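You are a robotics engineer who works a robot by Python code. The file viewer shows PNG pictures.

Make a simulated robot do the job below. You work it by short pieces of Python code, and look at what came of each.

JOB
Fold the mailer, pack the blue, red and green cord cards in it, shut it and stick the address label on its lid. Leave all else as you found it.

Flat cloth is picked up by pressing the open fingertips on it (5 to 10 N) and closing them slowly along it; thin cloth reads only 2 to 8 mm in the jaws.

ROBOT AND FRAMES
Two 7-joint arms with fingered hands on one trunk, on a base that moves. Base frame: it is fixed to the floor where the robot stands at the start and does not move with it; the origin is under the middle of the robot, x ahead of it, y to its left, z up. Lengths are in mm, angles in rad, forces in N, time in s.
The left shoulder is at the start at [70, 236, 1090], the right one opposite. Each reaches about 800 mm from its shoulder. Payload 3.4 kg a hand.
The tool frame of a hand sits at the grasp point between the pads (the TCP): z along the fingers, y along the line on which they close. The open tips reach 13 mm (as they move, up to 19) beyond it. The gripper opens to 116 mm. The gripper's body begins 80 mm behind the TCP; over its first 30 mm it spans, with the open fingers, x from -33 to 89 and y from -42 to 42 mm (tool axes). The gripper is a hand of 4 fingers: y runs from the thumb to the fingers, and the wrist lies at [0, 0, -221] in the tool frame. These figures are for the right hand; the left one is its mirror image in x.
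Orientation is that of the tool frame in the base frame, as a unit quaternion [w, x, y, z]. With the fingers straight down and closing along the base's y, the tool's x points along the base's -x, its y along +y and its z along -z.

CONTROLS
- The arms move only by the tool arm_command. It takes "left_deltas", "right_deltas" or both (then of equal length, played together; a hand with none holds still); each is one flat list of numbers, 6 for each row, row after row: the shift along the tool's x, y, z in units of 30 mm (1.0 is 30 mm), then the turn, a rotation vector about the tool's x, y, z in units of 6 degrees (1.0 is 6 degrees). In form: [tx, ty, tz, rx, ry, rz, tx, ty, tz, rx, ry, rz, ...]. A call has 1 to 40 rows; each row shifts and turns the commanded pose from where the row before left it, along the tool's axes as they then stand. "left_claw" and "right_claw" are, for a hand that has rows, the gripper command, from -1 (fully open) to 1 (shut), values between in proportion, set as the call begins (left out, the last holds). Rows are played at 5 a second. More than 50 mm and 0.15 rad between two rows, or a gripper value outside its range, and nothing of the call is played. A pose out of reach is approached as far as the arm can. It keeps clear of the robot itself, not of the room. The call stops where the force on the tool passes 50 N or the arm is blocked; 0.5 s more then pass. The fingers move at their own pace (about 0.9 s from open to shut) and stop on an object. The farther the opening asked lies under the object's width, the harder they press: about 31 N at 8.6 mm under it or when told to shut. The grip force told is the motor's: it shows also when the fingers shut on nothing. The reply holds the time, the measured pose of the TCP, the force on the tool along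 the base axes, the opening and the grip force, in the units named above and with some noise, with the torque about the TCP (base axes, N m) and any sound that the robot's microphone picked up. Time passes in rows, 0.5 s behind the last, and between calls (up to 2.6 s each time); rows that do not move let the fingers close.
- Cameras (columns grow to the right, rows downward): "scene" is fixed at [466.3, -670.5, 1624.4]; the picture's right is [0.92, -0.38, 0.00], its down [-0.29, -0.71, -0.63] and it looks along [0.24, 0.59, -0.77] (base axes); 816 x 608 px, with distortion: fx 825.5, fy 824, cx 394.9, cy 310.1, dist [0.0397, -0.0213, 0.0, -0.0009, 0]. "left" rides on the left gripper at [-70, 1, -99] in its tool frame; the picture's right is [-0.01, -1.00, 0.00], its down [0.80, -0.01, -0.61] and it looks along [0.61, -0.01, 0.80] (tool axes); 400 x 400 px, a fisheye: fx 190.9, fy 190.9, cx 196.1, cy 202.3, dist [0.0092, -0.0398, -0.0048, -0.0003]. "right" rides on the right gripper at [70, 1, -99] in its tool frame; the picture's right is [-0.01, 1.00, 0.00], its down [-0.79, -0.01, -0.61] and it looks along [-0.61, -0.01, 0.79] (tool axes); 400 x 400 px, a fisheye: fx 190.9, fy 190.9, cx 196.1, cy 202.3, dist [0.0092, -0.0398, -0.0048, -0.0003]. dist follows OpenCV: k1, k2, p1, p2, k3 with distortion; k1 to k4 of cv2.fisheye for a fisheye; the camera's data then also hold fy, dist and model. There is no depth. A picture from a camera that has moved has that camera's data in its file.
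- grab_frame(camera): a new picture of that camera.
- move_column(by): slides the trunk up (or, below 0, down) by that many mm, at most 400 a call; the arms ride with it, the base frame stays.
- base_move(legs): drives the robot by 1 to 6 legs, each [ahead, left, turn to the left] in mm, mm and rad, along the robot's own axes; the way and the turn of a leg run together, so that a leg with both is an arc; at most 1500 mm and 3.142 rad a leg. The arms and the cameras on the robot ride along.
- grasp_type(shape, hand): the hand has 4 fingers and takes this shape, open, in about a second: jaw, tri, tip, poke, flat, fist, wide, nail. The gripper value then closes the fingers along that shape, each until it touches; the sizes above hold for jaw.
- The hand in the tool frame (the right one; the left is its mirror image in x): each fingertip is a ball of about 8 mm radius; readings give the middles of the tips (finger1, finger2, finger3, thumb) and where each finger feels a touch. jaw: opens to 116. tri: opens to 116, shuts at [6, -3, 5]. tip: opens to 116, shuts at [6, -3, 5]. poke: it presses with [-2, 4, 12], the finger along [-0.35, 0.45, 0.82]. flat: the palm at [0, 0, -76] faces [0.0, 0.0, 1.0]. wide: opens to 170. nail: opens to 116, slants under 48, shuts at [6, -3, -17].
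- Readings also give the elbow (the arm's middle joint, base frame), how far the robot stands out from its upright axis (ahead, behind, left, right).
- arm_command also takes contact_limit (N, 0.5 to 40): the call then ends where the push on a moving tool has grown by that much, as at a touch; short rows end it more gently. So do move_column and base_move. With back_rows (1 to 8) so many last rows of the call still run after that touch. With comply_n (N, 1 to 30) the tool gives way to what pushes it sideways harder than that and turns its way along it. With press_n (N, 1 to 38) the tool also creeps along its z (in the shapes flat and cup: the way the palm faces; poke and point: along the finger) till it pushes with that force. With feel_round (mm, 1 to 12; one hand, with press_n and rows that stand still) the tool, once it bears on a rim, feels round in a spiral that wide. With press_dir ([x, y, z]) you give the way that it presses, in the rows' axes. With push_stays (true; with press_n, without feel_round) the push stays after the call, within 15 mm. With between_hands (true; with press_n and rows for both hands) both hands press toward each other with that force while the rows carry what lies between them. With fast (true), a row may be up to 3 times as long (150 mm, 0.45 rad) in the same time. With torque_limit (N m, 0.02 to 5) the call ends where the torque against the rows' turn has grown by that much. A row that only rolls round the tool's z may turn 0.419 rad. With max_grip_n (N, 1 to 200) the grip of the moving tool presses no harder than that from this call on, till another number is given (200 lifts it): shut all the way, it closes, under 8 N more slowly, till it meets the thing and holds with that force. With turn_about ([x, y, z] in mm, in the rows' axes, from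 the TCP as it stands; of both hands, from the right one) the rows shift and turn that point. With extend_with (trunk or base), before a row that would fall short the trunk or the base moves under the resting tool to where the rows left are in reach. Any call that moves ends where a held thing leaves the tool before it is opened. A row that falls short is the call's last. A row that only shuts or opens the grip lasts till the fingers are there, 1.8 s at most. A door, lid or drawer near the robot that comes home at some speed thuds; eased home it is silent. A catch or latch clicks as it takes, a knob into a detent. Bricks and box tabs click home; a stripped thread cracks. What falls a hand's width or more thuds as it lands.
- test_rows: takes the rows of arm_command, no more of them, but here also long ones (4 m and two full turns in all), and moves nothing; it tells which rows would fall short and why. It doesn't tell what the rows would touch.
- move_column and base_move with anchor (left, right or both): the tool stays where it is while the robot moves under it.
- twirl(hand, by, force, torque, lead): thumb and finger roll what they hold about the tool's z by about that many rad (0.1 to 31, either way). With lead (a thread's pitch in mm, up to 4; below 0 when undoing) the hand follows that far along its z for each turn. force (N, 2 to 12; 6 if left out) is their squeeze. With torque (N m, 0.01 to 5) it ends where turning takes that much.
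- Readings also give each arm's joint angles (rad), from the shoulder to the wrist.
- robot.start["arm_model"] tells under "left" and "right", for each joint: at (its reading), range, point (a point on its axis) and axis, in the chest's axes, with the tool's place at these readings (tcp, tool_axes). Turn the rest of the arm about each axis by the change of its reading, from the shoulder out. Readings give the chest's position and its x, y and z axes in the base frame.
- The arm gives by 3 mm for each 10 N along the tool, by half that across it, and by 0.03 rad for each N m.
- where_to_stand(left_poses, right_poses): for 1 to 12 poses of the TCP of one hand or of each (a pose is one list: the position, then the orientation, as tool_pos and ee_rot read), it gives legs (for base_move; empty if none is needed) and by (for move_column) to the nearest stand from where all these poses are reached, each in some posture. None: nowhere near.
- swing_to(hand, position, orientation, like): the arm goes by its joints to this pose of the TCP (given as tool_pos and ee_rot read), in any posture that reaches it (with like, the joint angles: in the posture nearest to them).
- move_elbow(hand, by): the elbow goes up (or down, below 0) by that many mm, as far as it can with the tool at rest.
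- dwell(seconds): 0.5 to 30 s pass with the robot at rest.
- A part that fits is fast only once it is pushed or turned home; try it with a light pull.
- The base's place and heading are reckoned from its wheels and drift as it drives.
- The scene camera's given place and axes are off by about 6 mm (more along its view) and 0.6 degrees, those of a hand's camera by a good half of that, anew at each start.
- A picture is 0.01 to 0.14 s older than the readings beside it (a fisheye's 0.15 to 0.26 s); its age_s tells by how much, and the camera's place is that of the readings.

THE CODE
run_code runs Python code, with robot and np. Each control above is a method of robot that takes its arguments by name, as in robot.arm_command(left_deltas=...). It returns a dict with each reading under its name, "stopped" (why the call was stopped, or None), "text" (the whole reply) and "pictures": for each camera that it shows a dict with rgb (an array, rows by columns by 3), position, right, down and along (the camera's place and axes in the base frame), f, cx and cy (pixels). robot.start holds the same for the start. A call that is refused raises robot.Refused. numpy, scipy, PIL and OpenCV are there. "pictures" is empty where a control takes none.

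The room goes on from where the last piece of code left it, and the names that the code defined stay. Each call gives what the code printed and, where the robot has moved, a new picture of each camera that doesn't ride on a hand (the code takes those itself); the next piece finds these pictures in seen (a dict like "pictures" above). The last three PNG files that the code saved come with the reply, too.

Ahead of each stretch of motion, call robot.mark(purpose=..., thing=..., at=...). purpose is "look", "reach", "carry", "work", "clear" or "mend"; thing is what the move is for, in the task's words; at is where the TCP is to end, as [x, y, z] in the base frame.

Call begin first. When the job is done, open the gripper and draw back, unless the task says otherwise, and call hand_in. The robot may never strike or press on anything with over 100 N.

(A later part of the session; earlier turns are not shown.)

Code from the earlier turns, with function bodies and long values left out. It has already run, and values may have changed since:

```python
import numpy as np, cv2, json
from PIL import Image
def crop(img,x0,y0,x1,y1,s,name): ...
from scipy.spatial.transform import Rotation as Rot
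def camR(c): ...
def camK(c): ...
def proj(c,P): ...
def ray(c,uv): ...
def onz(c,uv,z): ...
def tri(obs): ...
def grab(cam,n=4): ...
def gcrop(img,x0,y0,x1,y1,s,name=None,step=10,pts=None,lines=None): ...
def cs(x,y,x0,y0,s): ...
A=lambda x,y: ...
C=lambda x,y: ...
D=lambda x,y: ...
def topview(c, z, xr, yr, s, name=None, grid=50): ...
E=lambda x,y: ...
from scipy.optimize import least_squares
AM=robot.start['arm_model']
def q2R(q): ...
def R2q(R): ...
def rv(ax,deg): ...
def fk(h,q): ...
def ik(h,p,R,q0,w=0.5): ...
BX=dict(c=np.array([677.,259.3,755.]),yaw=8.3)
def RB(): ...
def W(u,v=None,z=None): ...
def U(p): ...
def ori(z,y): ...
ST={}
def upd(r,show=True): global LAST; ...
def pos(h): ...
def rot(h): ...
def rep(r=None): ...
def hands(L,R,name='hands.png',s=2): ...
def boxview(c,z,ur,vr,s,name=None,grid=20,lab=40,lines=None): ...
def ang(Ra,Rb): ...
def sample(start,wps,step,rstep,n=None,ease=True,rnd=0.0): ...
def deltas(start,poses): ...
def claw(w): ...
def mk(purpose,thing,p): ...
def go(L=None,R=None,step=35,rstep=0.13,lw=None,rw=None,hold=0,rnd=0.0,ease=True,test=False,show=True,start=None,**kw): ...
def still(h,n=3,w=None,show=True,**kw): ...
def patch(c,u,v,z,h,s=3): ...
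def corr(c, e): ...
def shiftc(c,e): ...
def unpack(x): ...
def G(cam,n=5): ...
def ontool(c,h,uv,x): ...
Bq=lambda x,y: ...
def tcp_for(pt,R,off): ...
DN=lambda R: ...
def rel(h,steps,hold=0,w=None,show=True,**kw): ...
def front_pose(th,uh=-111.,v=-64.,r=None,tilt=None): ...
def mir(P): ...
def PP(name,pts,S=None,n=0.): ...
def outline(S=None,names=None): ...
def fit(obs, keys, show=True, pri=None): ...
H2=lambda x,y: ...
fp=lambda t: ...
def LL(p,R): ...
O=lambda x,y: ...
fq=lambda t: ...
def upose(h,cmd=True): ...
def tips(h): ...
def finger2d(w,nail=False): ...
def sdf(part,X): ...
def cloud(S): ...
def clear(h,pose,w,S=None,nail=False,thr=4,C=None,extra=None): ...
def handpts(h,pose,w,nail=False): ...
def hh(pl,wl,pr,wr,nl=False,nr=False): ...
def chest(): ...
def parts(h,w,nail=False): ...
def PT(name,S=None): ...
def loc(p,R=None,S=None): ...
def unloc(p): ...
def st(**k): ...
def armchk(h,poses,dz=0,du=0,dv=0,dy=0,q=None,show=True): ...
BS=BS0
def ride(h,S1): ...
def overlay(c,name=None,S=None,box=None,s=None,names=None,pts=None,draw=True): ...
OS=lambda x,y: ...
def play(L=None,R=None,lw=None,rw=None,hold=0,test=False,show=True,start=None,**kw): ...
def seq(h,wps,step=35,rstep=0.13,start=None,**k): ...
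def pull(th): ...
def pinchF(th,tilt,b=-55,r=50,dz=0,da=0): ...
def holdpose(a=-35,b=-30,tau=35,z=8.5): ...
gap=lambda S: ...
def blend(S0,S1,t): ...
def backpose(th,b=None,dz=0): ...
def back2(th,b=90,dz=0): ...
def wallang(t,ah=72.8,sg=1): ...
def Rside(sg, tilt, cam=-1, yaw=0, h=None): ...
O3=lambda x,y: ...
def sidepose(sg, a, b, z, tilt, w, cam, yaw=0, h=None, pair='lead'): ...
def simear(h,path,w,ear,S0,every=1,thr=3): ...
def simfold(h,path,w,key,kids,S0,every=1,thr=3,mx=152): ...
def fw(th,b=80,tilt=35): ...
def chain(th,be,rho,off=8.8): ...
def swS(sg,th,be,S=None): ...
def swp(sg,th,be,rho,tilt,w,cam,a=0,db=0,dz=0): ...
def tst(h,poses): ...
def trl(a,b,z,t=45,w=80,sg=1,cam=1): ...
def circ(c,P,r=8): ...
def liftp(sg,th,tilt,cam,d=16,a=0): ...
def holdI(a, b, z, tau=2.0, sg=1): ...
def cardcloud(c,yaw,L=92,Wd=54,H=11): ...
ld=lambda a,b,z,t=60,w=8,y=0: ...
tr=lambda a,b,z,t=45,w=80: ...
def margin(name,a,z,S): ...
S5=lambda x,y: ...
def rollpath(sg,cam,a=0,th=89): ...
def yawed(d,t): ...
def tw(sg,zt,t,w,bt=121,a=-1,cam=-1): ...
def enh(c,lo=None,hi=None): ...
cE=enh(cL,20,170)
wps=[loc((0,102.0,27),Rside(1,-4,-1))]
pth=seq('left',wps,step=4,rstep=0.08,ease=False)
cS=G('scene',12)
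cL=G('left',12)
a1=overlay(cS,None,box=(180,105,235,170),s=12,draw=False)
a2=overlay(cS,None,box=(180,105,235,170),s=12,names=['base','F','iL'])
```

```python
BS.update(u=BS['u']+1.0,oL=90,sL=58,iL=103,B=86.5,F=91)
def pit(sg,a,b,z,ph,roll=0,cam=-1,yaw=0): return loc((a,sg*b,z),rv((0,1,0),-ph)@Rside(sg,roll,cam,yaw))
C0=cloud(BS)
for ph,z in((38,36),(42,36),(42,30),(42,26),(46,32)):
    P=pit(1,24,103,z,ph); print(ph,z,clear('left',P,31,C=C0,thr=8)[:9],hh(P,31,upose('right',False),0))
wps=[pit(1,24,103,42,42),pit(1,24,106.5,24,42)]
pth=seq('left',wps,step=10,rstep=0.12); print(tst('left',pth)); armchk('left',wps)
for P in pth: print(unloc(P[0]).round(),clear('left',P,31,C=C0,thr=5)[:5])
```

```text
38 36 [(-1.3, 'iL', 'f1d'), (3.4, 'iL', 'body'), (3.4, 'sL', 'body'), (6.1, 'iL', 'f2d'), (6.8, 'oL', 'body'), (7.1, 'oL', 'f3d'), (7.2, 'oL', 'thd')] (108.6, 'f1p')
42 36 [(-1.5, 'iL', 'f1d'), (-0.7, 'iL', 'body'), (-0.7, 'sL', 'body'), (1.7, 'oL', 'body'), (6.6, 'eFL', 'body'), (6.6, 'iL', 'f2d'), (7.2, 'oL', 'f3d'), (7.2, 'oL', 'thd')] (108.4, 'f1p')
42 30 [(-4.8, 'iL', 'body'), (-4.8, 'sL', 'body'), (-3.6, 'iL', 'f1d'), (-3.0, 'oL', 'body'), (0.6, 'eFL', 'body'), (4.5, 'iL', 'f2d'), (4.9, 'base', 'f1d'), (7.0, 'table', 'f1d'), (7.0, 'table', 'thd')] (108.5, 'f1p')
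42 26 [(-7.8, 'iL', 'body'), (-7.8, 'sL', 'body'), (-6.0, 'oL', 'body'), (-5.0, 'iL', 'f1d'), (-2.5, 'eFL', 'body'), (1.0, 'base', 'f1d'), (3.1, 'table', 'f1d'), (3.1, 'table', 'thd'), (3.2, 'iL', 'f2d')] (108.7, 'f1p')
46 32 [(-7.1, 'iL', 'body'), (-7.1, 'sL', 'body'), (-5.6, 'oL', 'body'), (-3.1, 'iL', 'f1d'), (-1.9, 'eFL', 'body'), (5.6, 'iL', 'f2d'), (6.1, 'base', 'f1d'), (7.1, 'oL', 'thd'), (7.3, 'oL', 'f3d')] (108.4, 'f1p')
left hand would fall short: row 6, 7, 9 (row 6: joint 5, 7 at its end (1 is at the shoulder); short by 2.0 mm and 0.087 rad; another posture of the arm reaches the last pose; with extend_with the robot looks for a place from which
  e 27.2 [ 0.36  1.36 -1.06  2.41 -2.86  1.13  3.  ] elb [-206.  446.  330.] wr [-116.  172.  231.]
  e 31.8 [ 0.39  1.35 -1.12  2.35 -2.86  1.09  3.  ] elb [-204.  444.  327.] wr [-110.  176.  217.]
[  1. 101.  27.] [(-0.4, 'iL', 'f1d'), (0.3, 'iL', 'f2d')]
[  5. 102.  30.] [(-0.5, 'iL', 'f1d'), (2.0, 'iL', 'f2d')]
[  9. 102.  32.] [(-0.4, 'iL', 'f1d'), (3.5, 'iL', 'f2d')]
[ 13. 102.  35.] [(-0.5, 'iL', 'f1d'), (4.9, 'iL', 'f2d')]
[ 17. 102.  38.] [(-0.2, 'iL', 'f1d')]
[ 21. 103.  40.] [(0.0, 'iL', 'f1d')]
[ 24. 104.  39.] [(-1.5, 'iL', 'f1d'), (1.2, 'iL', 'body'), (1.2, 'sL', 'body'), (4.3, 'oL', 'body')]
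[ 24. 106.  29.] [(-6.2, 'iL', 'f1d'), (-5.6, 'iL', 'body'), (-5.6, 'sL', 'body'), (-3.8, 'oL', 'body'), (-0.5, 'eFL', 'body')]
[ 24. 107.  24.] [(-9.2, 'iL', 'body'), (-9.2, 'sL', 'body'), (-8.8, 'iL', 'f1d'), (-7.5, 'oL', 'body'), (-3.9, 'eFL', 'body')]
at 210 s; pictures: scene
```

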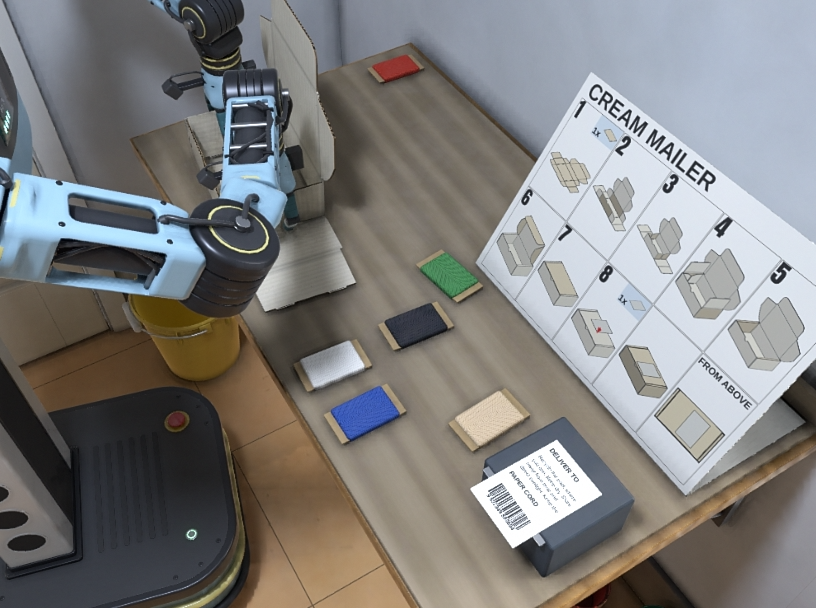

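```python
def family(h,pose,dz=0,du=0,dv=0,dy=0,q=None,j=2,vals=None,show=True):
    cp,cR=chest(); cp=cp+RB()@np.array([du,dv,dz]); cR=rv((0,0,1),dy)@cR; q0=np.array(ST[h+'_joint angles'] if q is None else q)
    p=cR.T@(W(pose[0])-cp); R=cR.T@RB()@pose[1]; rg=np.array(AM[h]['range']); out=[]
    for v in (vals if vals is not None else np.arange(q0[j]-0.8,q0[j]+0.81,0.2)):
        def f(x):
            a,b,_=fk(h,x); return np.r_[a-p,200*Rot.from_matrix(b@R.T).as_rotvec(),200*(x[j]-v),0.05*(x-q0)]
        s=least_squares(f,q0); x=s.x; J=fk(h,x)[2]@cR.T+cp; m=np.minimum(x-rg[:,0],rg[:,1]-x).min()
        out.append((m,x))
        if show: print('  e',round(np.linalg.norm(s.fun[:6]),1),x.round(2),'margin',round(m,2),'elb',U(J[3]).round())
    return out
print(ST['left_joint angles'])
for ph in (36,42):
  for dz in (-80,0,80):
    print(ph,dz); family('left',pit(1,24,106,30,ph),dz=dz,vals=np.arange(-1.6,0.01,0.3))
```

```text
[0.695, 1.148, -1.145, 2.135, -2.101, 1.485, 2.662]
36 -80
  e 0.0 [ 1.06  1.49 -1.6   2.57 -2.71  1.2   3.05] margin -0.06 elb [-202.  453.  296.]
  e 0.0 [ 0.76  1.48 -1.3   2.57 -2.71  1.21  3.03] margin -0.06 elb [-205.  454.  290.]
  e 0.0 [ 0.46  1.47 -1.    2.57 -2.71  1.23  3.  ] margin -0.06 elb [-209.  455.  283.]
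  e 0.0 [ 0.17  1.44 -0.7   2.57 -2.72  1.24  2.96] margin -0.06 elb [-216.  456.  273.]
  e 0.0 [-0.12  1.36 -0.4   2.57 -2.73  1.28  2.88] margin -0.06 elb [-228.  455.  251.]
  e 0.0 [-0.37  0.97 -0.1   2.57 -2.82  1.41  2.53] margin -0.06 elb [-286.  427.  165.]
36 0
  e 0.0 [ 0.8   1.35 -1.6   2.38 -2.98  1.11  3.17] margin -0.17 elb [-187.  440.  340.]
  e 0.0 [ 0.51  1.34 -1.3   2.38 -2.98  1.12  3.11] margin -0.12 elb [-199.  442.  328.]
  e 0.0 [ 0.22  1.31 -1.    2.38 -2.98  1.13  3.03] margin -0.12 elb [-213.  444.  314.]
  e 0.0 [-0.06  1.24 -0.7   2.38 -2.99  1.15  2.92] margin -0.13 elb [-234.  443.  294.]
  e 0.0 [-0.32  1.06 -0.4   2.38 -3.01  1.18  2.72] margin -0.15 elb [-273.  434.  258.]
  e 0.0 [-0.51  0.54 -0.1   2.38 -3.08  1.23  2.19] margin -0.22 elb [-365.  359.  182.]
36 80
  e 0.0 [ 0.63  1.19 -1.6   2.13 -3.17  1.02  3.28] margin -0.3 elb [-179.  420.  377.]
  e 0.0 [ 0.35  1.18 -1.3   2.13 -3.17  1.02  3.16] margin -0.31 elb [-201.  424.  362.]
  e 0.0 [ 0.09  1.13 -1.    2.13 -3.17  1.01  3.04] margin -0.31 elb [-226.  425.  345.]
  e 0.0 [-0.17  1.02 -0.7   2.13 -3.18  1.01  2.86] margin -0.32 elb [-261.  420.  321.]
  e 0.0 [-0.39  0.79 -0.4   2.13 -3.19  1.    2.57] margin -0.32 elb [-316.  397.  287.]
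  e 0.0 [-0.53  0.33 -0.1   2.13 -3.19  0.98  2.05] margin -0.33 elb [-395.  312.  243.]
42 -80
  e 0.0 [ 0.95  1.5  -1.6   2.6  -2.93  1.2   3.15] margin -0.15 elb [-206.  455.  292.]
  e 0.0 [ 0.66  1.49 -1.3   2.6  -2.93  1.21  3.13] margin -0.12 elb [-210.  456.  288.]
  e 0.0 [ 0.36  1.48 -1.    2.6  -2.93  1.21  3.1 ] margin -0.1 elb [-214.  457.  282.]
  e 0.0 [ 0.06  1.46 -0.7   2.6  -2.93  1.22  3.06] margin -0.08 elb [-221.  458.  273.]
  e 0.0 [-0.23  1.38 -0.4   2.6  -2.94  1.23  2.98] margin -0.08 elb [-234.  458.  255.]
  e 0.0 [-0.49  1.01 -0.1   2.6  -2.99  1.3   2.61] margin -0.12 elb [-298.  436.  176.]
42 0
  e 0.0 [ 0.71  1.35 -1.6   2.38 -3.19  1.13  3.27] margin -0.33 elb [-191.  440.  334.]
  e 0.0 [ 0.42  1.34 -1.3   2.38 -3.19  1.13  3.2 ] margin -0.33 elb [-205.  443.  322.]
  e 0.0 [ 0.14  1.31 -1.    2.38 -3.19  1.12  3.13] margin -0.33 elb [-220.  445.  309.]
  e 0.0 [-0.14  1.23 -0.7   2.38 -3.2   1.12  3.01] margin -0.34 elb [-243.  445.  291.]
  e 0.0 [-0.41  1.05 -0.4   2.38 -3.2   1.11  2.8 ] margin -0.34 elb [-287.  435.  257.]
  e 0.0 [-0.6   0.51 -0.1   2.38 -3.21  1.07  2.22] margin -0.34 elb [-387.  358.  187.]
42 80
  e 0.0 [ 0.56  1.18 -1.6   2.12 -3.36  1.05  3.38] margin -0.5 elb [-185.  419.  370.]
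  e 0.0 [ 0.29  1.16 -1.3   2.12 -3.37  1.02  3.27] margin -0.51 elb [-208.  424.  356.]
  e 0.0 [ 0.02  1.11 -1.    2.12 -3.38  1.    3.15] margin -0.52 elb [-236.  425.  339.]
  e 0.0 [-0.24  1.   -0.7   2.12 -3.38  0.96  2.97] margin -0.52 elb [-273.  420.  318.]
  e 0.0 [-0.46  0.77 -0.4   2.12 -3.37  0.9   2.67] margin -0.51 elb [-331.  396.  287.]
  e 0.0 [-0.6   0.31 -0.1   2.12 -3.29  0.82  2.1 ] margin -0.43 elb [-411.  310.  249.]
at 210 s; pictures: none, as the robot has not moved
```

```python
for ph in (36,):
 for roll in (-10,0,8):
  for du,dv,dz in ((0,0,-30),(0,0,-55),(-60,0,-60),(-60,0,-110),(0,60,-40),(0,-60,-60),(-100,0,-130)):
    o=family('left',pit(1,24,106,28,ph,roll),dz=dz,du=du,dv=dv,vals=np.arange(-1.3,-0.3,0.3),show=False)
    print(ph,roll,(du,dv,dz),[round(m,2) for m,x in o],max(o,key=lambda t:t[0])[1].round(2))
```

```text
36 -10 (0, 0, -30) [np.float64(-0.08), np.float64(-0.11), np.float64(-0.17), np.float64(-0.3)] [ 0.59  1.22 -1.3   2.42 -2.92  1.47  3.08]
36 -10 (0, 0, -55) [np.float64(-0.07), np.float64(-0.03), np.float64(-0.09), np.float64(-0.23)] [ 0.38  1.21 -1.    2.48 -2.89  1.54  2.97]
36 -10 (-60, 0, -60) [np.float64(0.04), np.float64(0.1), np.float64(0.03), np.float64(-0.11)] [ 0.53  1.16 -1.    2.3  -2.76  1.46  2.86]
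36 -10 (-60, 0, -110) [np.float64(0.07), np.float64(0.13), np.float64(0.13), np.float64(0.04)] [ 0.41  1.12 -0.7   2.38 -2.68  1.61  2.73]
36 -10 (0, 60, -40) [np.float64(-0.05), np.float64(-0.18), np.float64(-0.35), np.float64(-0.65)] [ 0.65  0.96 -1.3   2.36 -2.92  1.68  3.06]
36 -10 (0, -60, -60) [np.float64(-0.07), np.float64(-0.06), np.float64(-0.05), np.float64(-0.03)] [-0.25  1.52 -0.4   2.53 -2.83  1.28  3.03]
36 -10 (-100, 0, -130) [np.float64(0.17), np.float64(0.25), np.float64(0.25), np.float64(0.09)] [ 0.54  1.07 -0.7   2.26 -2.6   1.61  2.63]
36 0 (0, 0, -30) [np.float64(-0.08), np.float64(-0.04), np.float64(-0.04), np.float64(-0.06)] [ 0.29  1.37 -1.    2.45 -2.9   1.17  3.03]
36 0 (0, 0, -55) [np.float64(-0.06), np.float64(-0.02), np.float64(0.0), np.float64(0.0)] [-0.21  1.26 -0.4   2.51 -2.84  1.25  2.83]
36 0 (-60, 0, -60) [np.float64(0.08), np.float64(0.14), np.float64(0.18), np.float64(0.15)] [ 0.24  1.27 -0.7   2.33 -2.67  1.2   2.77]
36 0 (-60, 0, -110) [np.float64(0.1), np.float64(0.11), np.float64(0.11), np.float64(0.11)] [ 0.12  1.23 -0.4   2.41 -2.54  1.34  2.66]
36 0 (0, 60, -40) [np.float64(-0.06), np.float64(-0.06), np.float64(-0.13), np.float64(-0.27)] [ 0.36  1.08 -1.    2.42 -2.92  1.42  2.93]
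36 0 (0, -60, -60) [np.float64(-0.05), np.float64(-0.11), np.float64(-0.2), np.float64(-0.45)] [ 0.62  1.72 -1.3   2.53 -2.79  0.92  3.05]
36 0 (-100, 0, -130) [np.float64(0.23), np.float64(0.23), np.float64(0.23), np.float64(0.23)] [ 0.27  1.12 -0.4   2.28 -2.47  1.41  2.51]
36 8 (0, 0, -30) [np.float64(-0.08), np.float64(-0.06), np.float64(-0.02), np.float64(0.01)] [-0.31  1.44 -0.4   2.44 -2.85  0.91  2.96]
36 8 (0, 0, -55) [np.float64(-0.04), np.float64(-0.04), np.float64(-0.04), np.float64(-0.03)] [-0.25  1.56 -0.4   2.5  -2.78  0.91  3.03]
36 8 (-60, 0, -60) [np.float64(0.14), np.float64(0.18), np.float64(0.2), np.float64(0.2)] [-0.05  1.33 -0.4   2.32 -2.56  0.97  2.68]
36 8 (-60, 0, -110) [np.float64(0.12), np.float64(0.12), np.float64(0.12), np.float64(0.12)] [ 0.08  1.49 -0.4   2.4  -2.39  0.99  2.72]
36 8 (0, 60, -40) [np.float64(-0.05), np.float64(0.01), np.float64(-0.0), np.float64(-0.04)] [ 0.35  1.23 -1.    2.44 -2.85  1.16  2.96]
36 8 (0, -60, -60) [np.float64(-0.02), np.float64(-0.17), np.float64(-0.42), np.float64(-1.51)] [ 0.6   1.82 -1.3   2.49 -2.77  0.64  3.03]
36 8 (-100, 0, -130) [np.float64(0.25), np.float64(0.25), np.float64(0.25), np.float64(0.25)] [ 0.23  1.32 -0.4   2.26 -2.28  1.12  2.52]
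at 210 s; pictures: none, as the robot has not moved
```

```python
print(BX, U([244.6,197.5,763]))
for du,dv,dz in ((-80,0,-100),(-100,0,-110),(-100,0,-140),(-120,0,-120)):
    print((du,dv,dz))
    q=armchk('left',[upose('left',False)],dz=dz,du=du,dv=dv)
    armchk('left',[pit(1,12,103,36,20),pit(1,24,106,28,42,-2)],dz=dz,du=du,dv=dv,q=q)
    armchk('right',[upose('right',False)],dz=dz,du=du,dv=dv)
for h in('left','right'):
    print(h,np.round(AM[h]['range'],2).tolist())
cS=G('scene'); Image.fromarray(cv2.resize(cS['rgb'],None,fx=1.6,fy=1.6,interpolation=cv2.INTER_CUBIC)).save('s.png')
s0=robot.start['pictures']['scene']['rgb'] if 'pictures' in robot.start else None
Image.fromarray(s0).save('s0.png')
```

```text
{'c': array([676.77274018, 269.17058017, 763.3       ]), 'yaw': 7.75} [-437.89007443  -12.73703769   -0.3       ]
(-80, 0, -100)
  e 0.0 [ 0.95  1.04 -1.01  1.93 -1.89  1.73  2.49] elb [-203.  385.  222.] wr [-26. 139. 247.]
  e 0.0 [ 0.85  1.26 -1.    2.19 -2.1   1.41  2.6 ] elb [-241.  425.  243.] wr [-85. 163. 244.]
  e 0.0 [ 0.69  1.36 -1.09  2.37 -2.69  1.21  2.9 ] elb [-266.  440.  246.] wr [-145.  165.  192.]
  e 0.0 [ 1.24 -0.03 -1.36  1.22  1.19 -1.66 -0.51] elb [-250. -285.  221.] wr [-51. -55. 237.]
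(-100, 0, -110)
  e 0.0 [ 0.99  1.   -1.01  1.85 -1.89  1.76  2.44] elb [-214.  376.  213.] wr [-26. 139. 247.]
  e 0.0 [ 0.89  1.22 -0.98  2.12 -2.08  1.44  2.55] elb [-252.  418.  230.] wr [-85. 163. 244.]
  e 0.0 [ 0.73  1.33 -1.06  2.31 -2.63  1.21  2.84] elb [-279.  436.  233.] wr [-145.  165.  192.]
  e 0.0 [ 1.28 -0.08 -1.34  1.1   1.2  -1.65 -0.58] elb [-265. -271.  222.] wr [-51. -55. 237.]
(-100, 0, -140)
  e 0.0 [ 1.05  1.   -0.98  1.86 -1.85  1.83  2.45] elb [-210.  375.  192.] wr [-26. 139. 247.]
  e 0.0 [ 0.95  1.22 -0.95  2.13 -2.02  1.51  2.53] elb [-249.  417.  207.] wr [-85. 163. 244.]
  e 0.0 [ 0.79  1.35 -1.02  2.34 -2.53  1.25  2.81] elb [-279.  439.  213.] wr [-145.  165.  192.]
  e 0.0 [ 1.32 -0.08 -1.31  1.11  1.23 -1.71 -0.57] elb [-262. -272.  205.] wr [-51. -55. 237.]
(-120, 0, -120)
  e 0.0 [ 1.04  0.96 -1.01  1.76 -1.89  1.78  2.39] elb [-224.  366.  205.] wr [-26. 139. 247.]
  e 0.0 [ 0.93  1.17 -0.98  2.04 -2.06  1.46  2.49] elb [-262.  410.  218.] wr [-85. 163. 244.]
  e 0.0 [ 0.77  1.29 -1.04  2.25 -2.57  1.21  2.78] elb [-292.  431.  221.] wr [-145.  165.  192.]
  e 0.0 [ 1.32 -0.15 -1.32  0.94  1.21 -1.65 -0.66] elb [-282. -253.  224.] wr [-51. -55. 237.]
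left [[-1.15, 2.97], [-0.4, 2.57], [-2.57, 2.57], [0.03, 2.51], [-2.86, 2.86], [-2.01, 2.01], [-3.0, 3.0]]
right [[-1.15, 2.97], [-0.4, 2.57], [-2.57, 2.57], [0.03, 2.51], [-2.86, 2.86], [-2.01, 2.01], [-3.0, 3.0]]
at 210 s; pictures: s.png, s0.png
```

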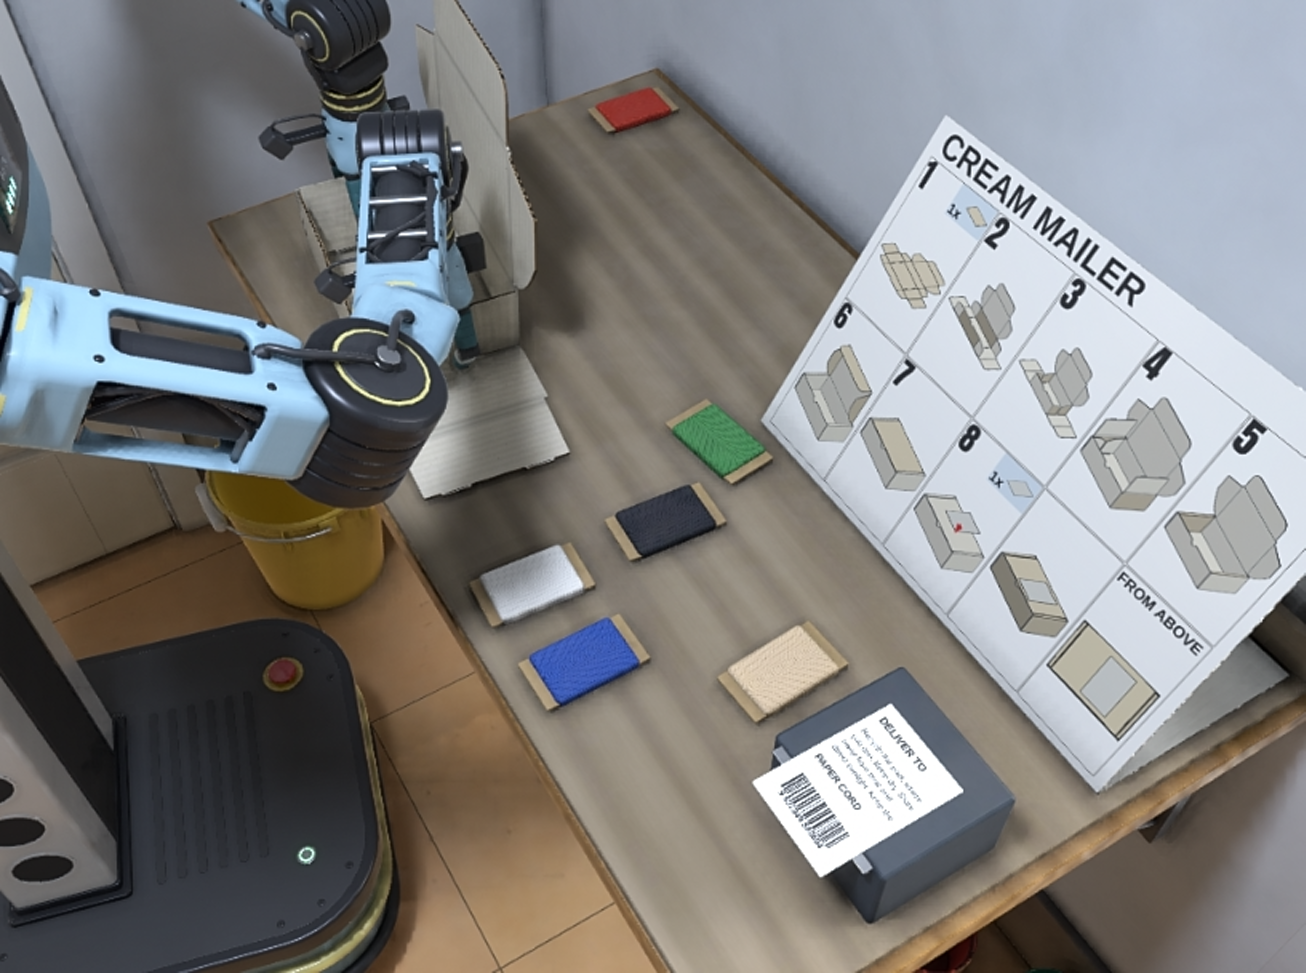

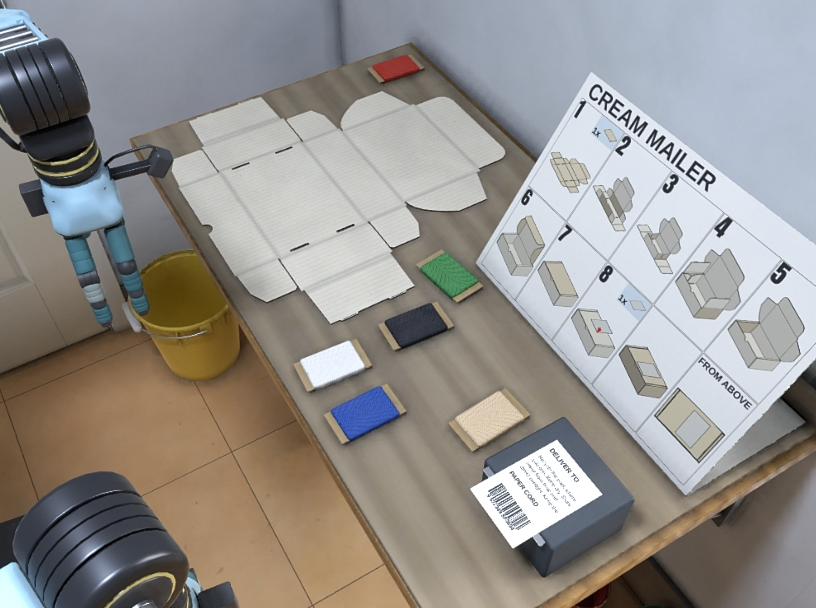

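```python
cR0=G('right',8); cL0=G('left',8); cS0=G('scene',8); pL0=upose('left',False); pR0=upose('right',False)
mk('mend','left inner wall: stand from which the palm can press its top',pL0[0])
r=upd(robot.move_column(by=-110,anchor='both'))
if r['stopped'] is None:
    r=upd(robot.base_move(legs=[[-97,-25,0]],anchor='both'))
print(ST['robot x, y, heading'],ST['left_joint angles'],ST['right_joint angles'])
cS=G('scene'); cL=G('left'); cR=G('right')
overlay(cS,'s.png'); overlay(cL,'l.png',box=(0,0,400,400),s=3,names=['base','F','B','oL','sL','iL']); overlay(cR,'r.png',box=(0,0,400,400),s=3)
```

```text
t 211.8 stopped: None
  left U [-23.2 154.1  26.5] z [ 0.01  0.07 -1.  ] y [-0.11 -0.99 -0.07] F [-0.3 -1.4  0.1] w 31.6 g 0.0 elb [-151.  415.  228.]
  right U [-51.3 -54.   15.3] z [-0.  0. -1.] y [0.11 0.99 0.  ] F [-0.8 -0.6 27.6] w 0.7 g 13.8 elb [-183. -330.  195.]
  | left_touch: [-, [19.4, 16.6, 7.0], -, -]
  | right_still pressing with: 28
  | right_touch: [[19.2, 3.4, 3.4], [-19.0, 1.8, 5.3], [-19.6, -2.9, 5.9], [19.7, 0.6, 3.4]]
t 214.5 stopped: None
  left U [-24.2 153.3  24.7] z [ 0.01  0.07 -1.  ] y [-0.11 -0.99 -0.07] F [ 0.3 -0.6  0.4] w 31.5 g 0.1 elb [-213.  376.  215.]
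  right U [-54.1 -55.   15.5] z [-0.  0. -1.] y [0.11 0.99 0.  ] F [-6.9 -0.6 25.9] w 0.7 g 14.1 elb [-263. -277.  219.]
  | left_touch: [[-17.9, 16.3, 7.6], [20.1, 17.2, 7.0], -, -]
  | right_still pressing with: 28
  | right_touch: [[19.7, 3.5, 2.8], [-19.5, 2.1, 5.8], [-19.4, -2.3, 5.6], [19.2, 0.2, 3.1]]
[143.6, 184.5, -0.118] [0.991, 1.018, -1.012, 1.857, -1.89, 1.754, 2.44] [1.271, -0.079, -1.335, 1.122, 1.194, -1.662, -0.565]
at 214 s; pictures: scene, s.png, l.png, r.png
```

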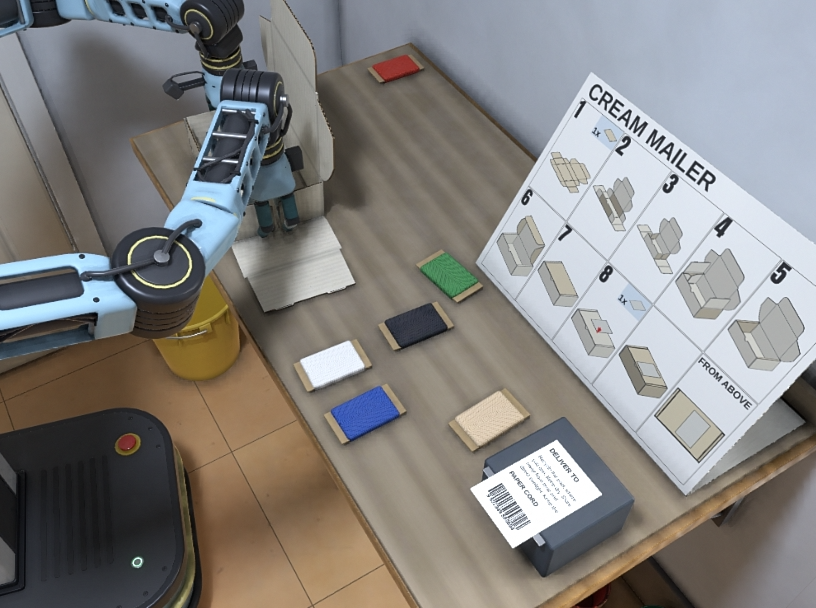

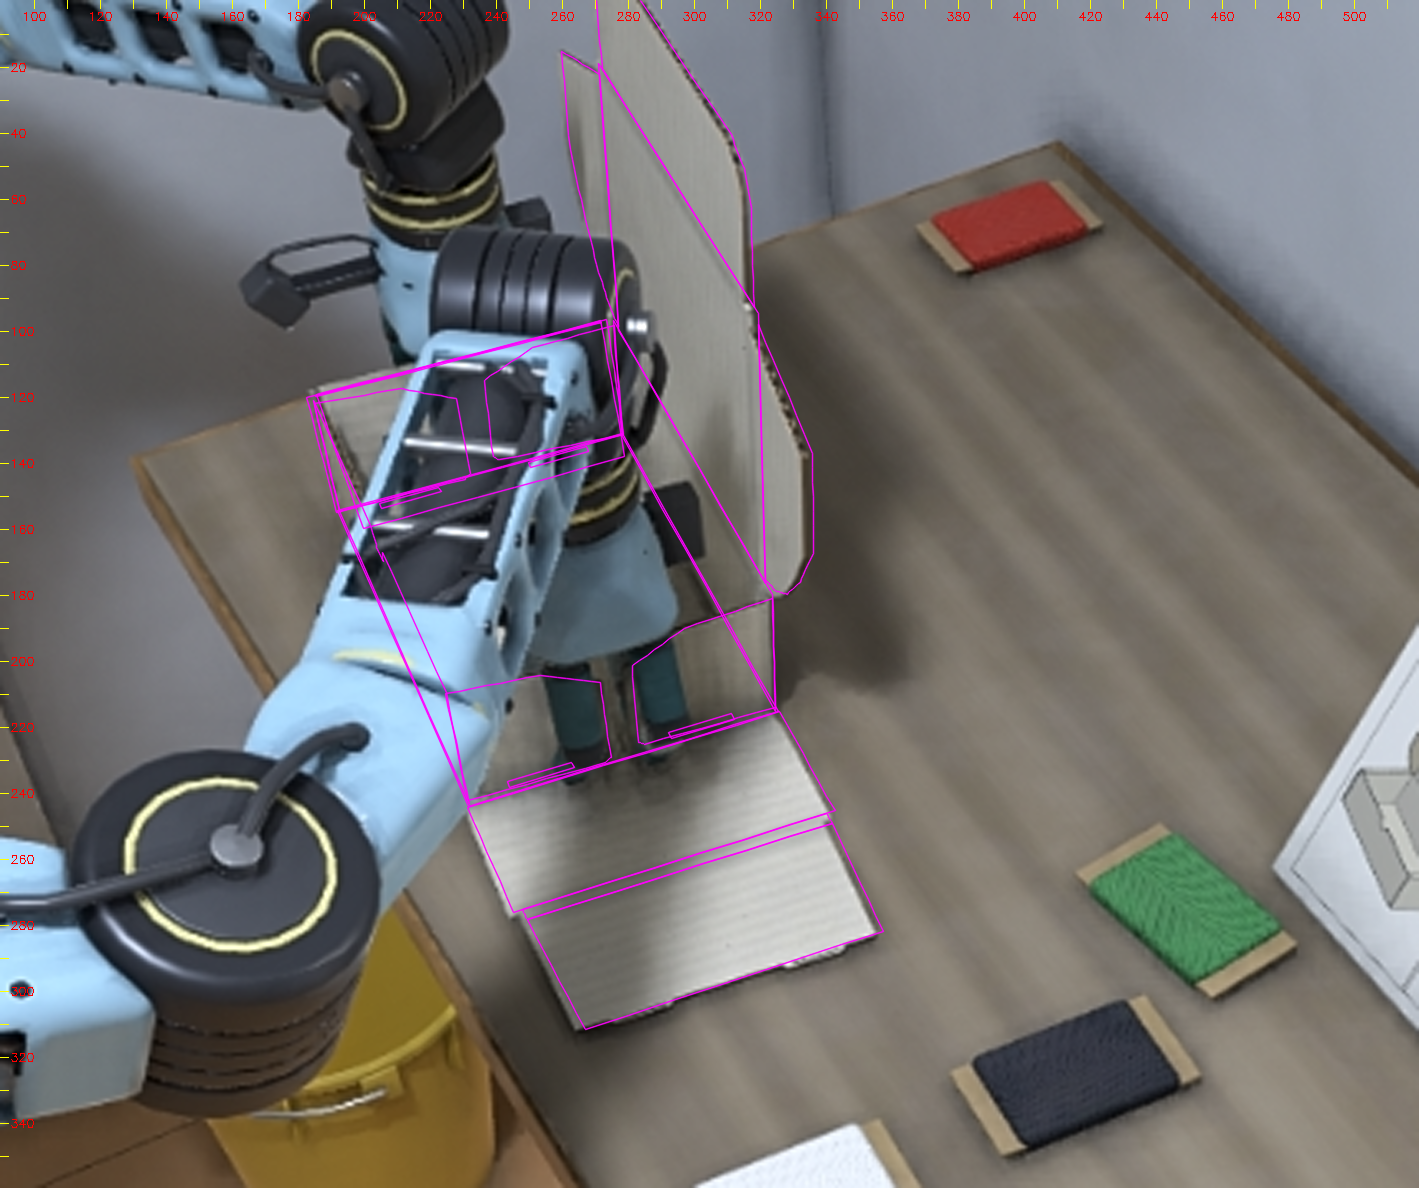

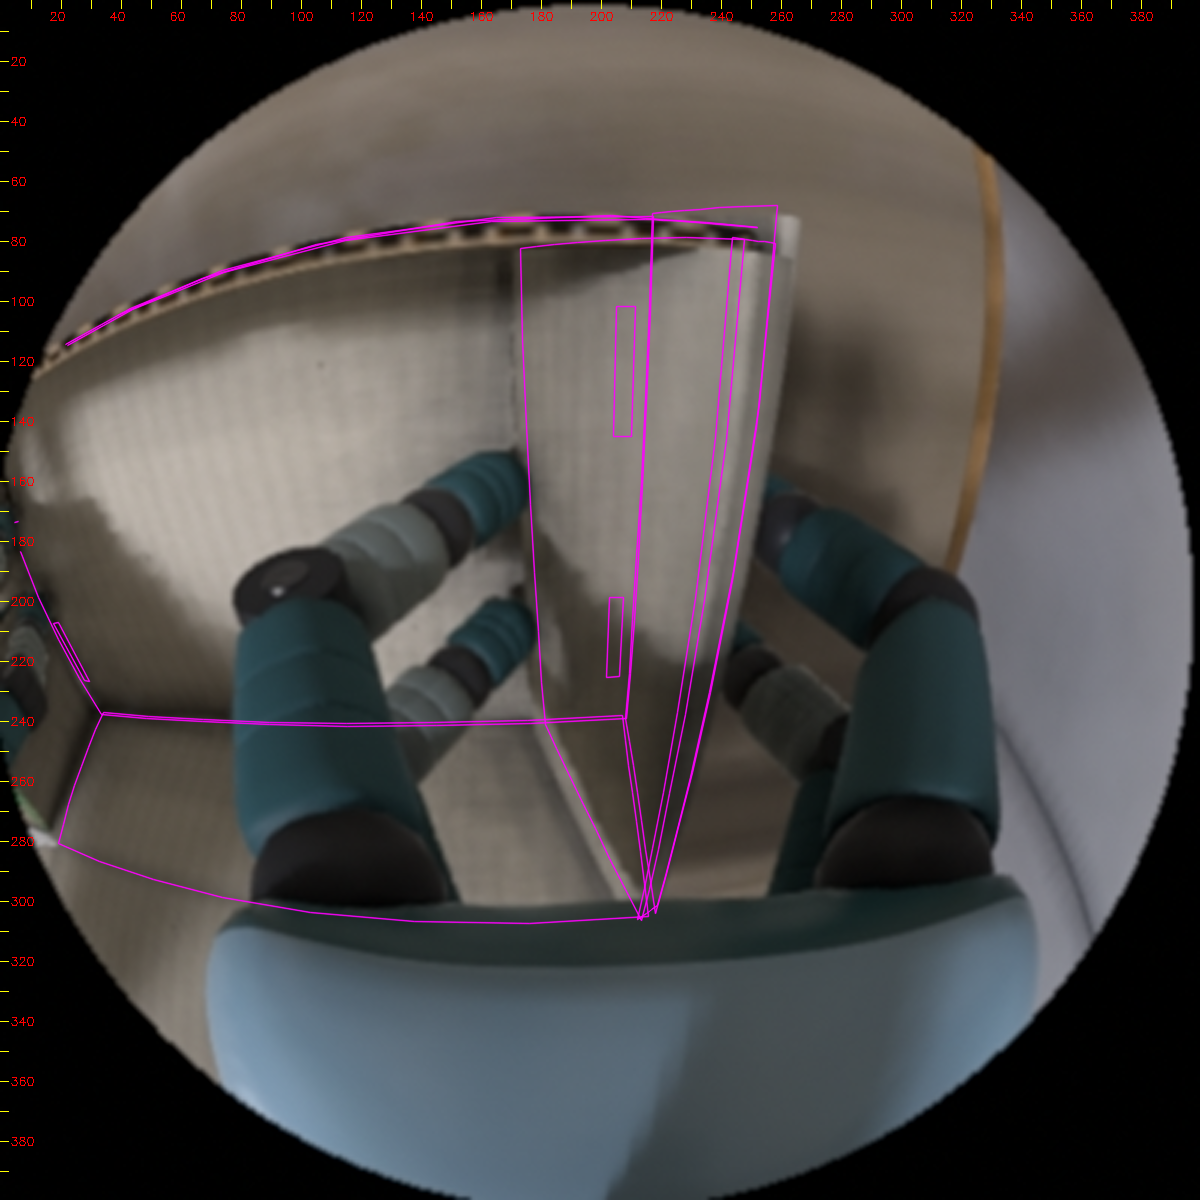

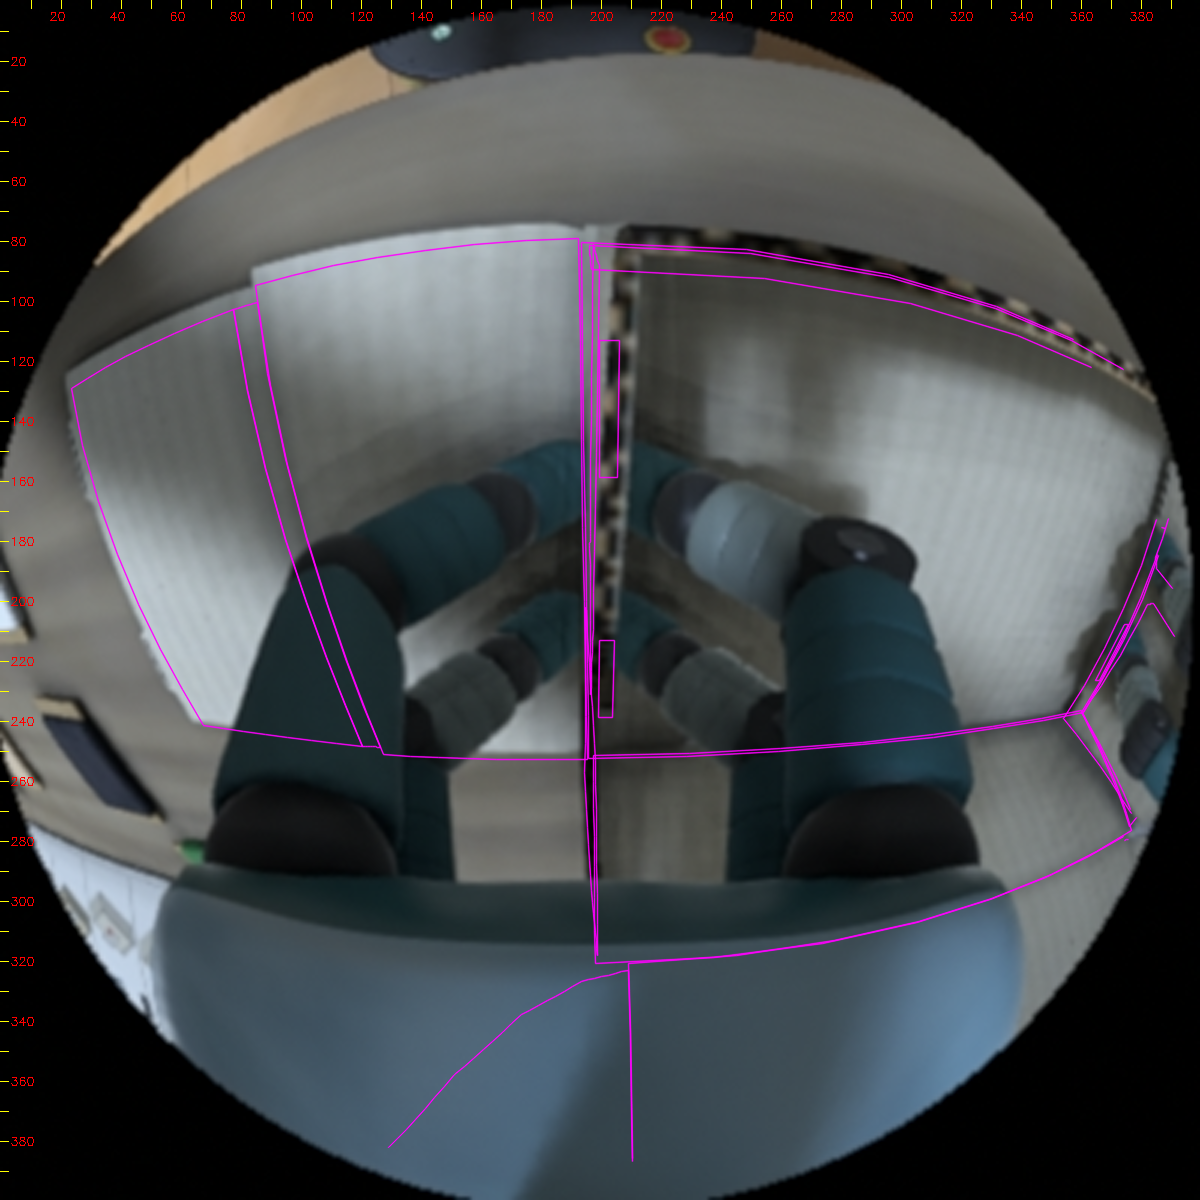

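```python
wps=[pit(1,10,101.5,34,18,-3),pit(1,24,102.5,43,42,-2)]
pth=seq('left',wps,step=10,rstep=0.11,rnd=0.5); print(len(pth),tst('left',pth+[pit(1,24,107,24,42,-2)]))
mk('mend','left inner wall: palm over the spine',wps[-1][0])
r=play(L=pth)
print(unloc(tips('left')).round(1),ST['left_joint angles'])
cS=G('scene'); cL=G('left')
overlay(cS,'s.png',box=(100,30,310,230),s=5,draw=False); overlay(cL,'l.png',box=(0,0,400,400),s=3,names=['base','F','B','oL','sL','iL'])
```

```text
8 every row is in reach
t 217.2 stopped: None
  left U [  3.9 153.   42.8] z [ 0.67 -0.04 -0.74] y [-0.09 -1.   -0.03] F [ 0.7 -0.7  0.1] w 31.8 g 0.1 elb [-280.  434.  240.]
  right U [-53.9 -54.8  15.5] z [-0.  0. -1.] y [0.11 0.99 0.  ] F [-7.7 -0.2 27. ] w 0.7 g 13.2 elb [-263. -277.  219.]
  | left_touch: [[-19.8, 16.7, 6.7], -, -, -]
  | right_still pressing with: 28
  | right_touch: [[19.1, 2.6, 2.6], [-19.1, 2.1, 5.8], [-18.7, -3.7, 6.9], [19.0, -0.4, 3.0]]
  | left joints allow a turn about the tool's z of: [5.934, -0.175]
[[ 15.   79.6  25.3]
 [ 43.   80.6  51.4]
 [ 42.1 126.3  53.6]
 [ 14.  126.3  27.9]] [0.75, 1.342, -1.028, 2.328, -2.573, 1.229, 2.82]
at 217 s; pictures: scene, s.png, l.png
```

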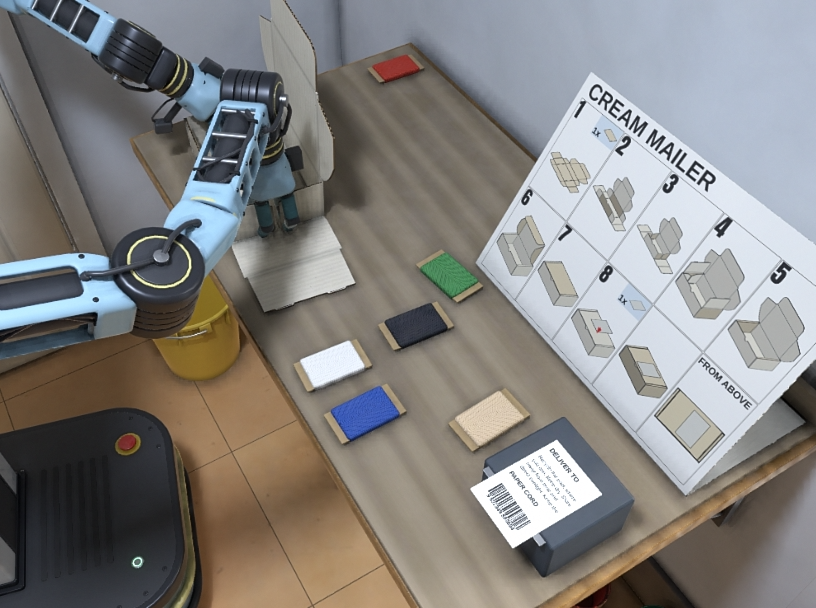

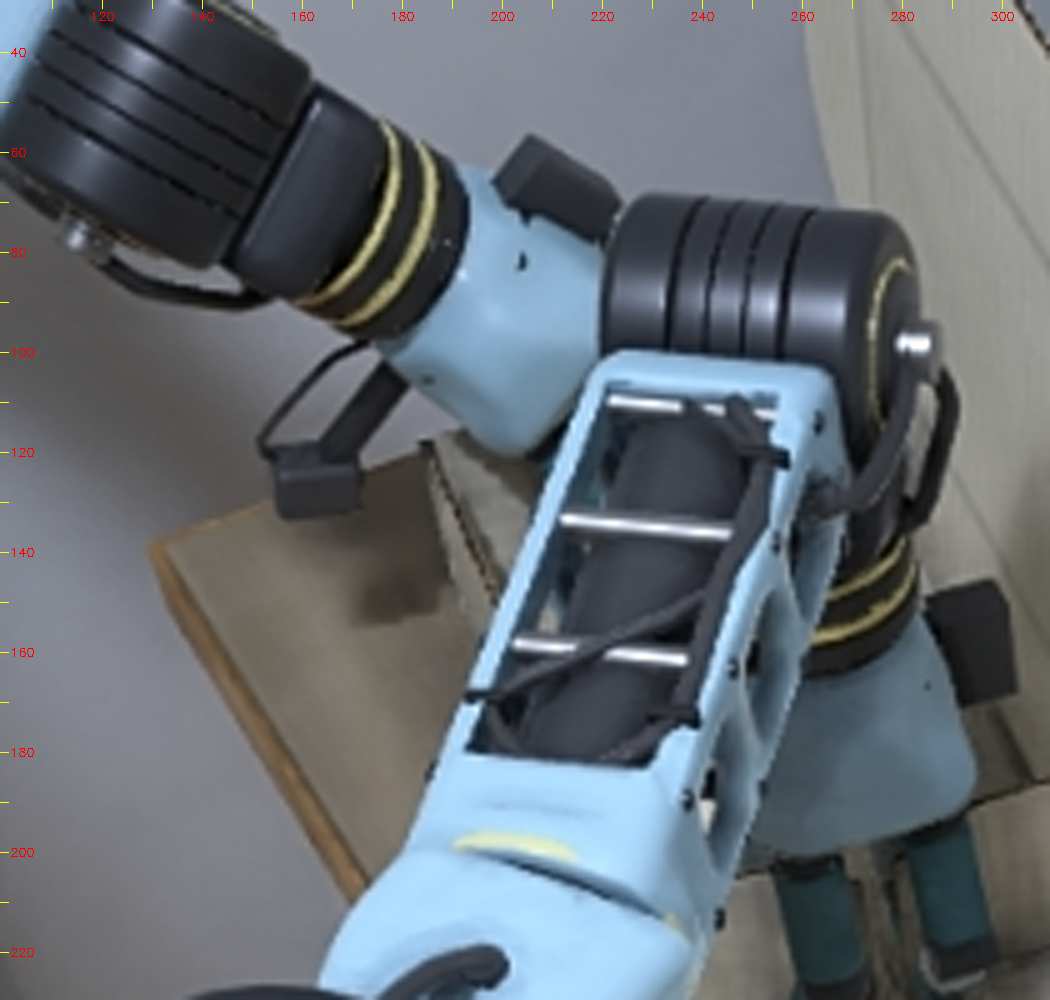

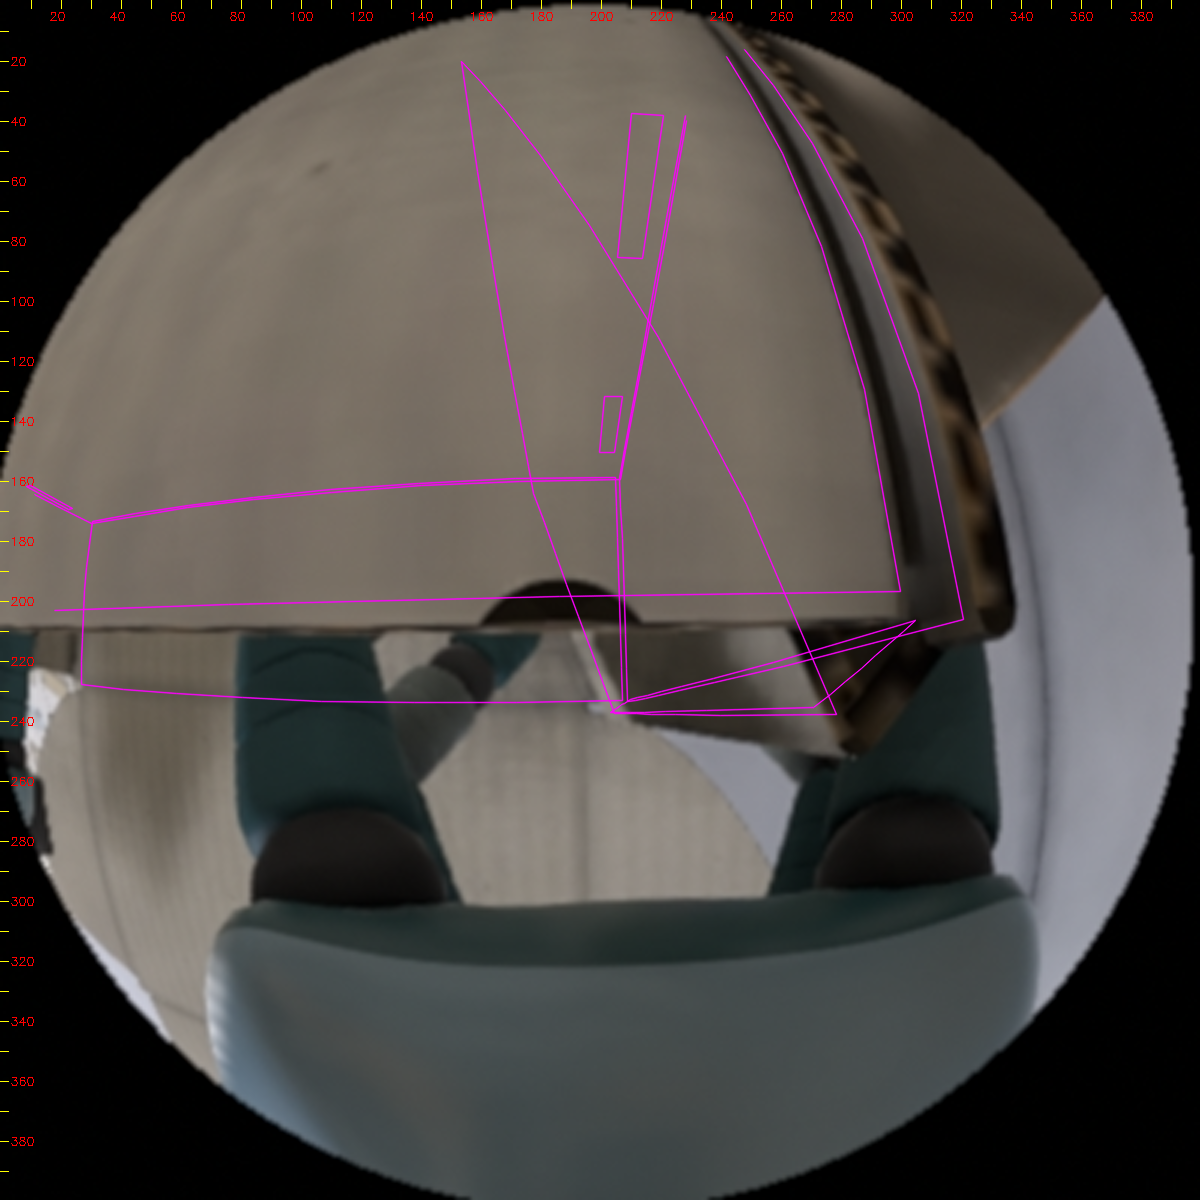

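```python
wps=[pit(1,24,104,24.5,42,-2)]
pth=seq('left',wps,step=3,ease=False); print(len(pth))
r=play(L=pth,contact_limit=5)
print(unloc(upose('left',False)[0]),unloc(tips('left')).round(1),ST['left_torque'])
cS=G('scene'); cL=G('left')
overlay(cS,'s.png',box=(100,30,310,230),s=5,draw=False); overlay(enh(cL,10,170),'l.png',box=(0,0,400,400),s=3,draw=False)
```

```text
7
t 219.6 stopped: stopped in row 7 (left hand): the force on the tool changed by as much as was asked; the commanded pose now lies on the row's line, as far along as the tool got
  left U [  3.6 153.7  27.8] z [ 0.67 -0.04 -0.74] y [-0.09 -1.   -0.03] F [ 0.1 -1.1  0.8] w 31.1 g 0.1 elb [-276.  431.  232.]
  right U [-53.9 -54.8  15.5] z [-0.    0.01 -1.  ] y [0.11 0.99 0.01] F [-7.  -0.7 28. ] w 0.9 g 14.1 elb [-263. -277.  219.]
  | left_touch: [[-20.0, 18.2, 7.3], -, -, -]
  | right_still pressing with: 28
  | right_touch: [[19.8, 3.4, 3.0], [-19.6, 2.0, 5.8], [-18.9, -3.2, 6.6], [19.2, -0.1, 2.7]]
  | left joints allow a turn about the tool's z of: [5.934, -0.175]
  | stopped in row 7 (left hand): the force on the tool changed by as much as was asked; the commanded pose now lies on the row's line, as far along as the tool got
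[ 25.1901205 104.1391172  27.8      ] [[ 14.6  80.3  10.3]
 [ 42.6  81.3  36.4]
 [ 41.7 127.   38.5]
 [ 13.5 126.9  12.9]] [-0.04, 0.07, 0.04]
at 220 s; pictures: scene, s.png, l.png
```

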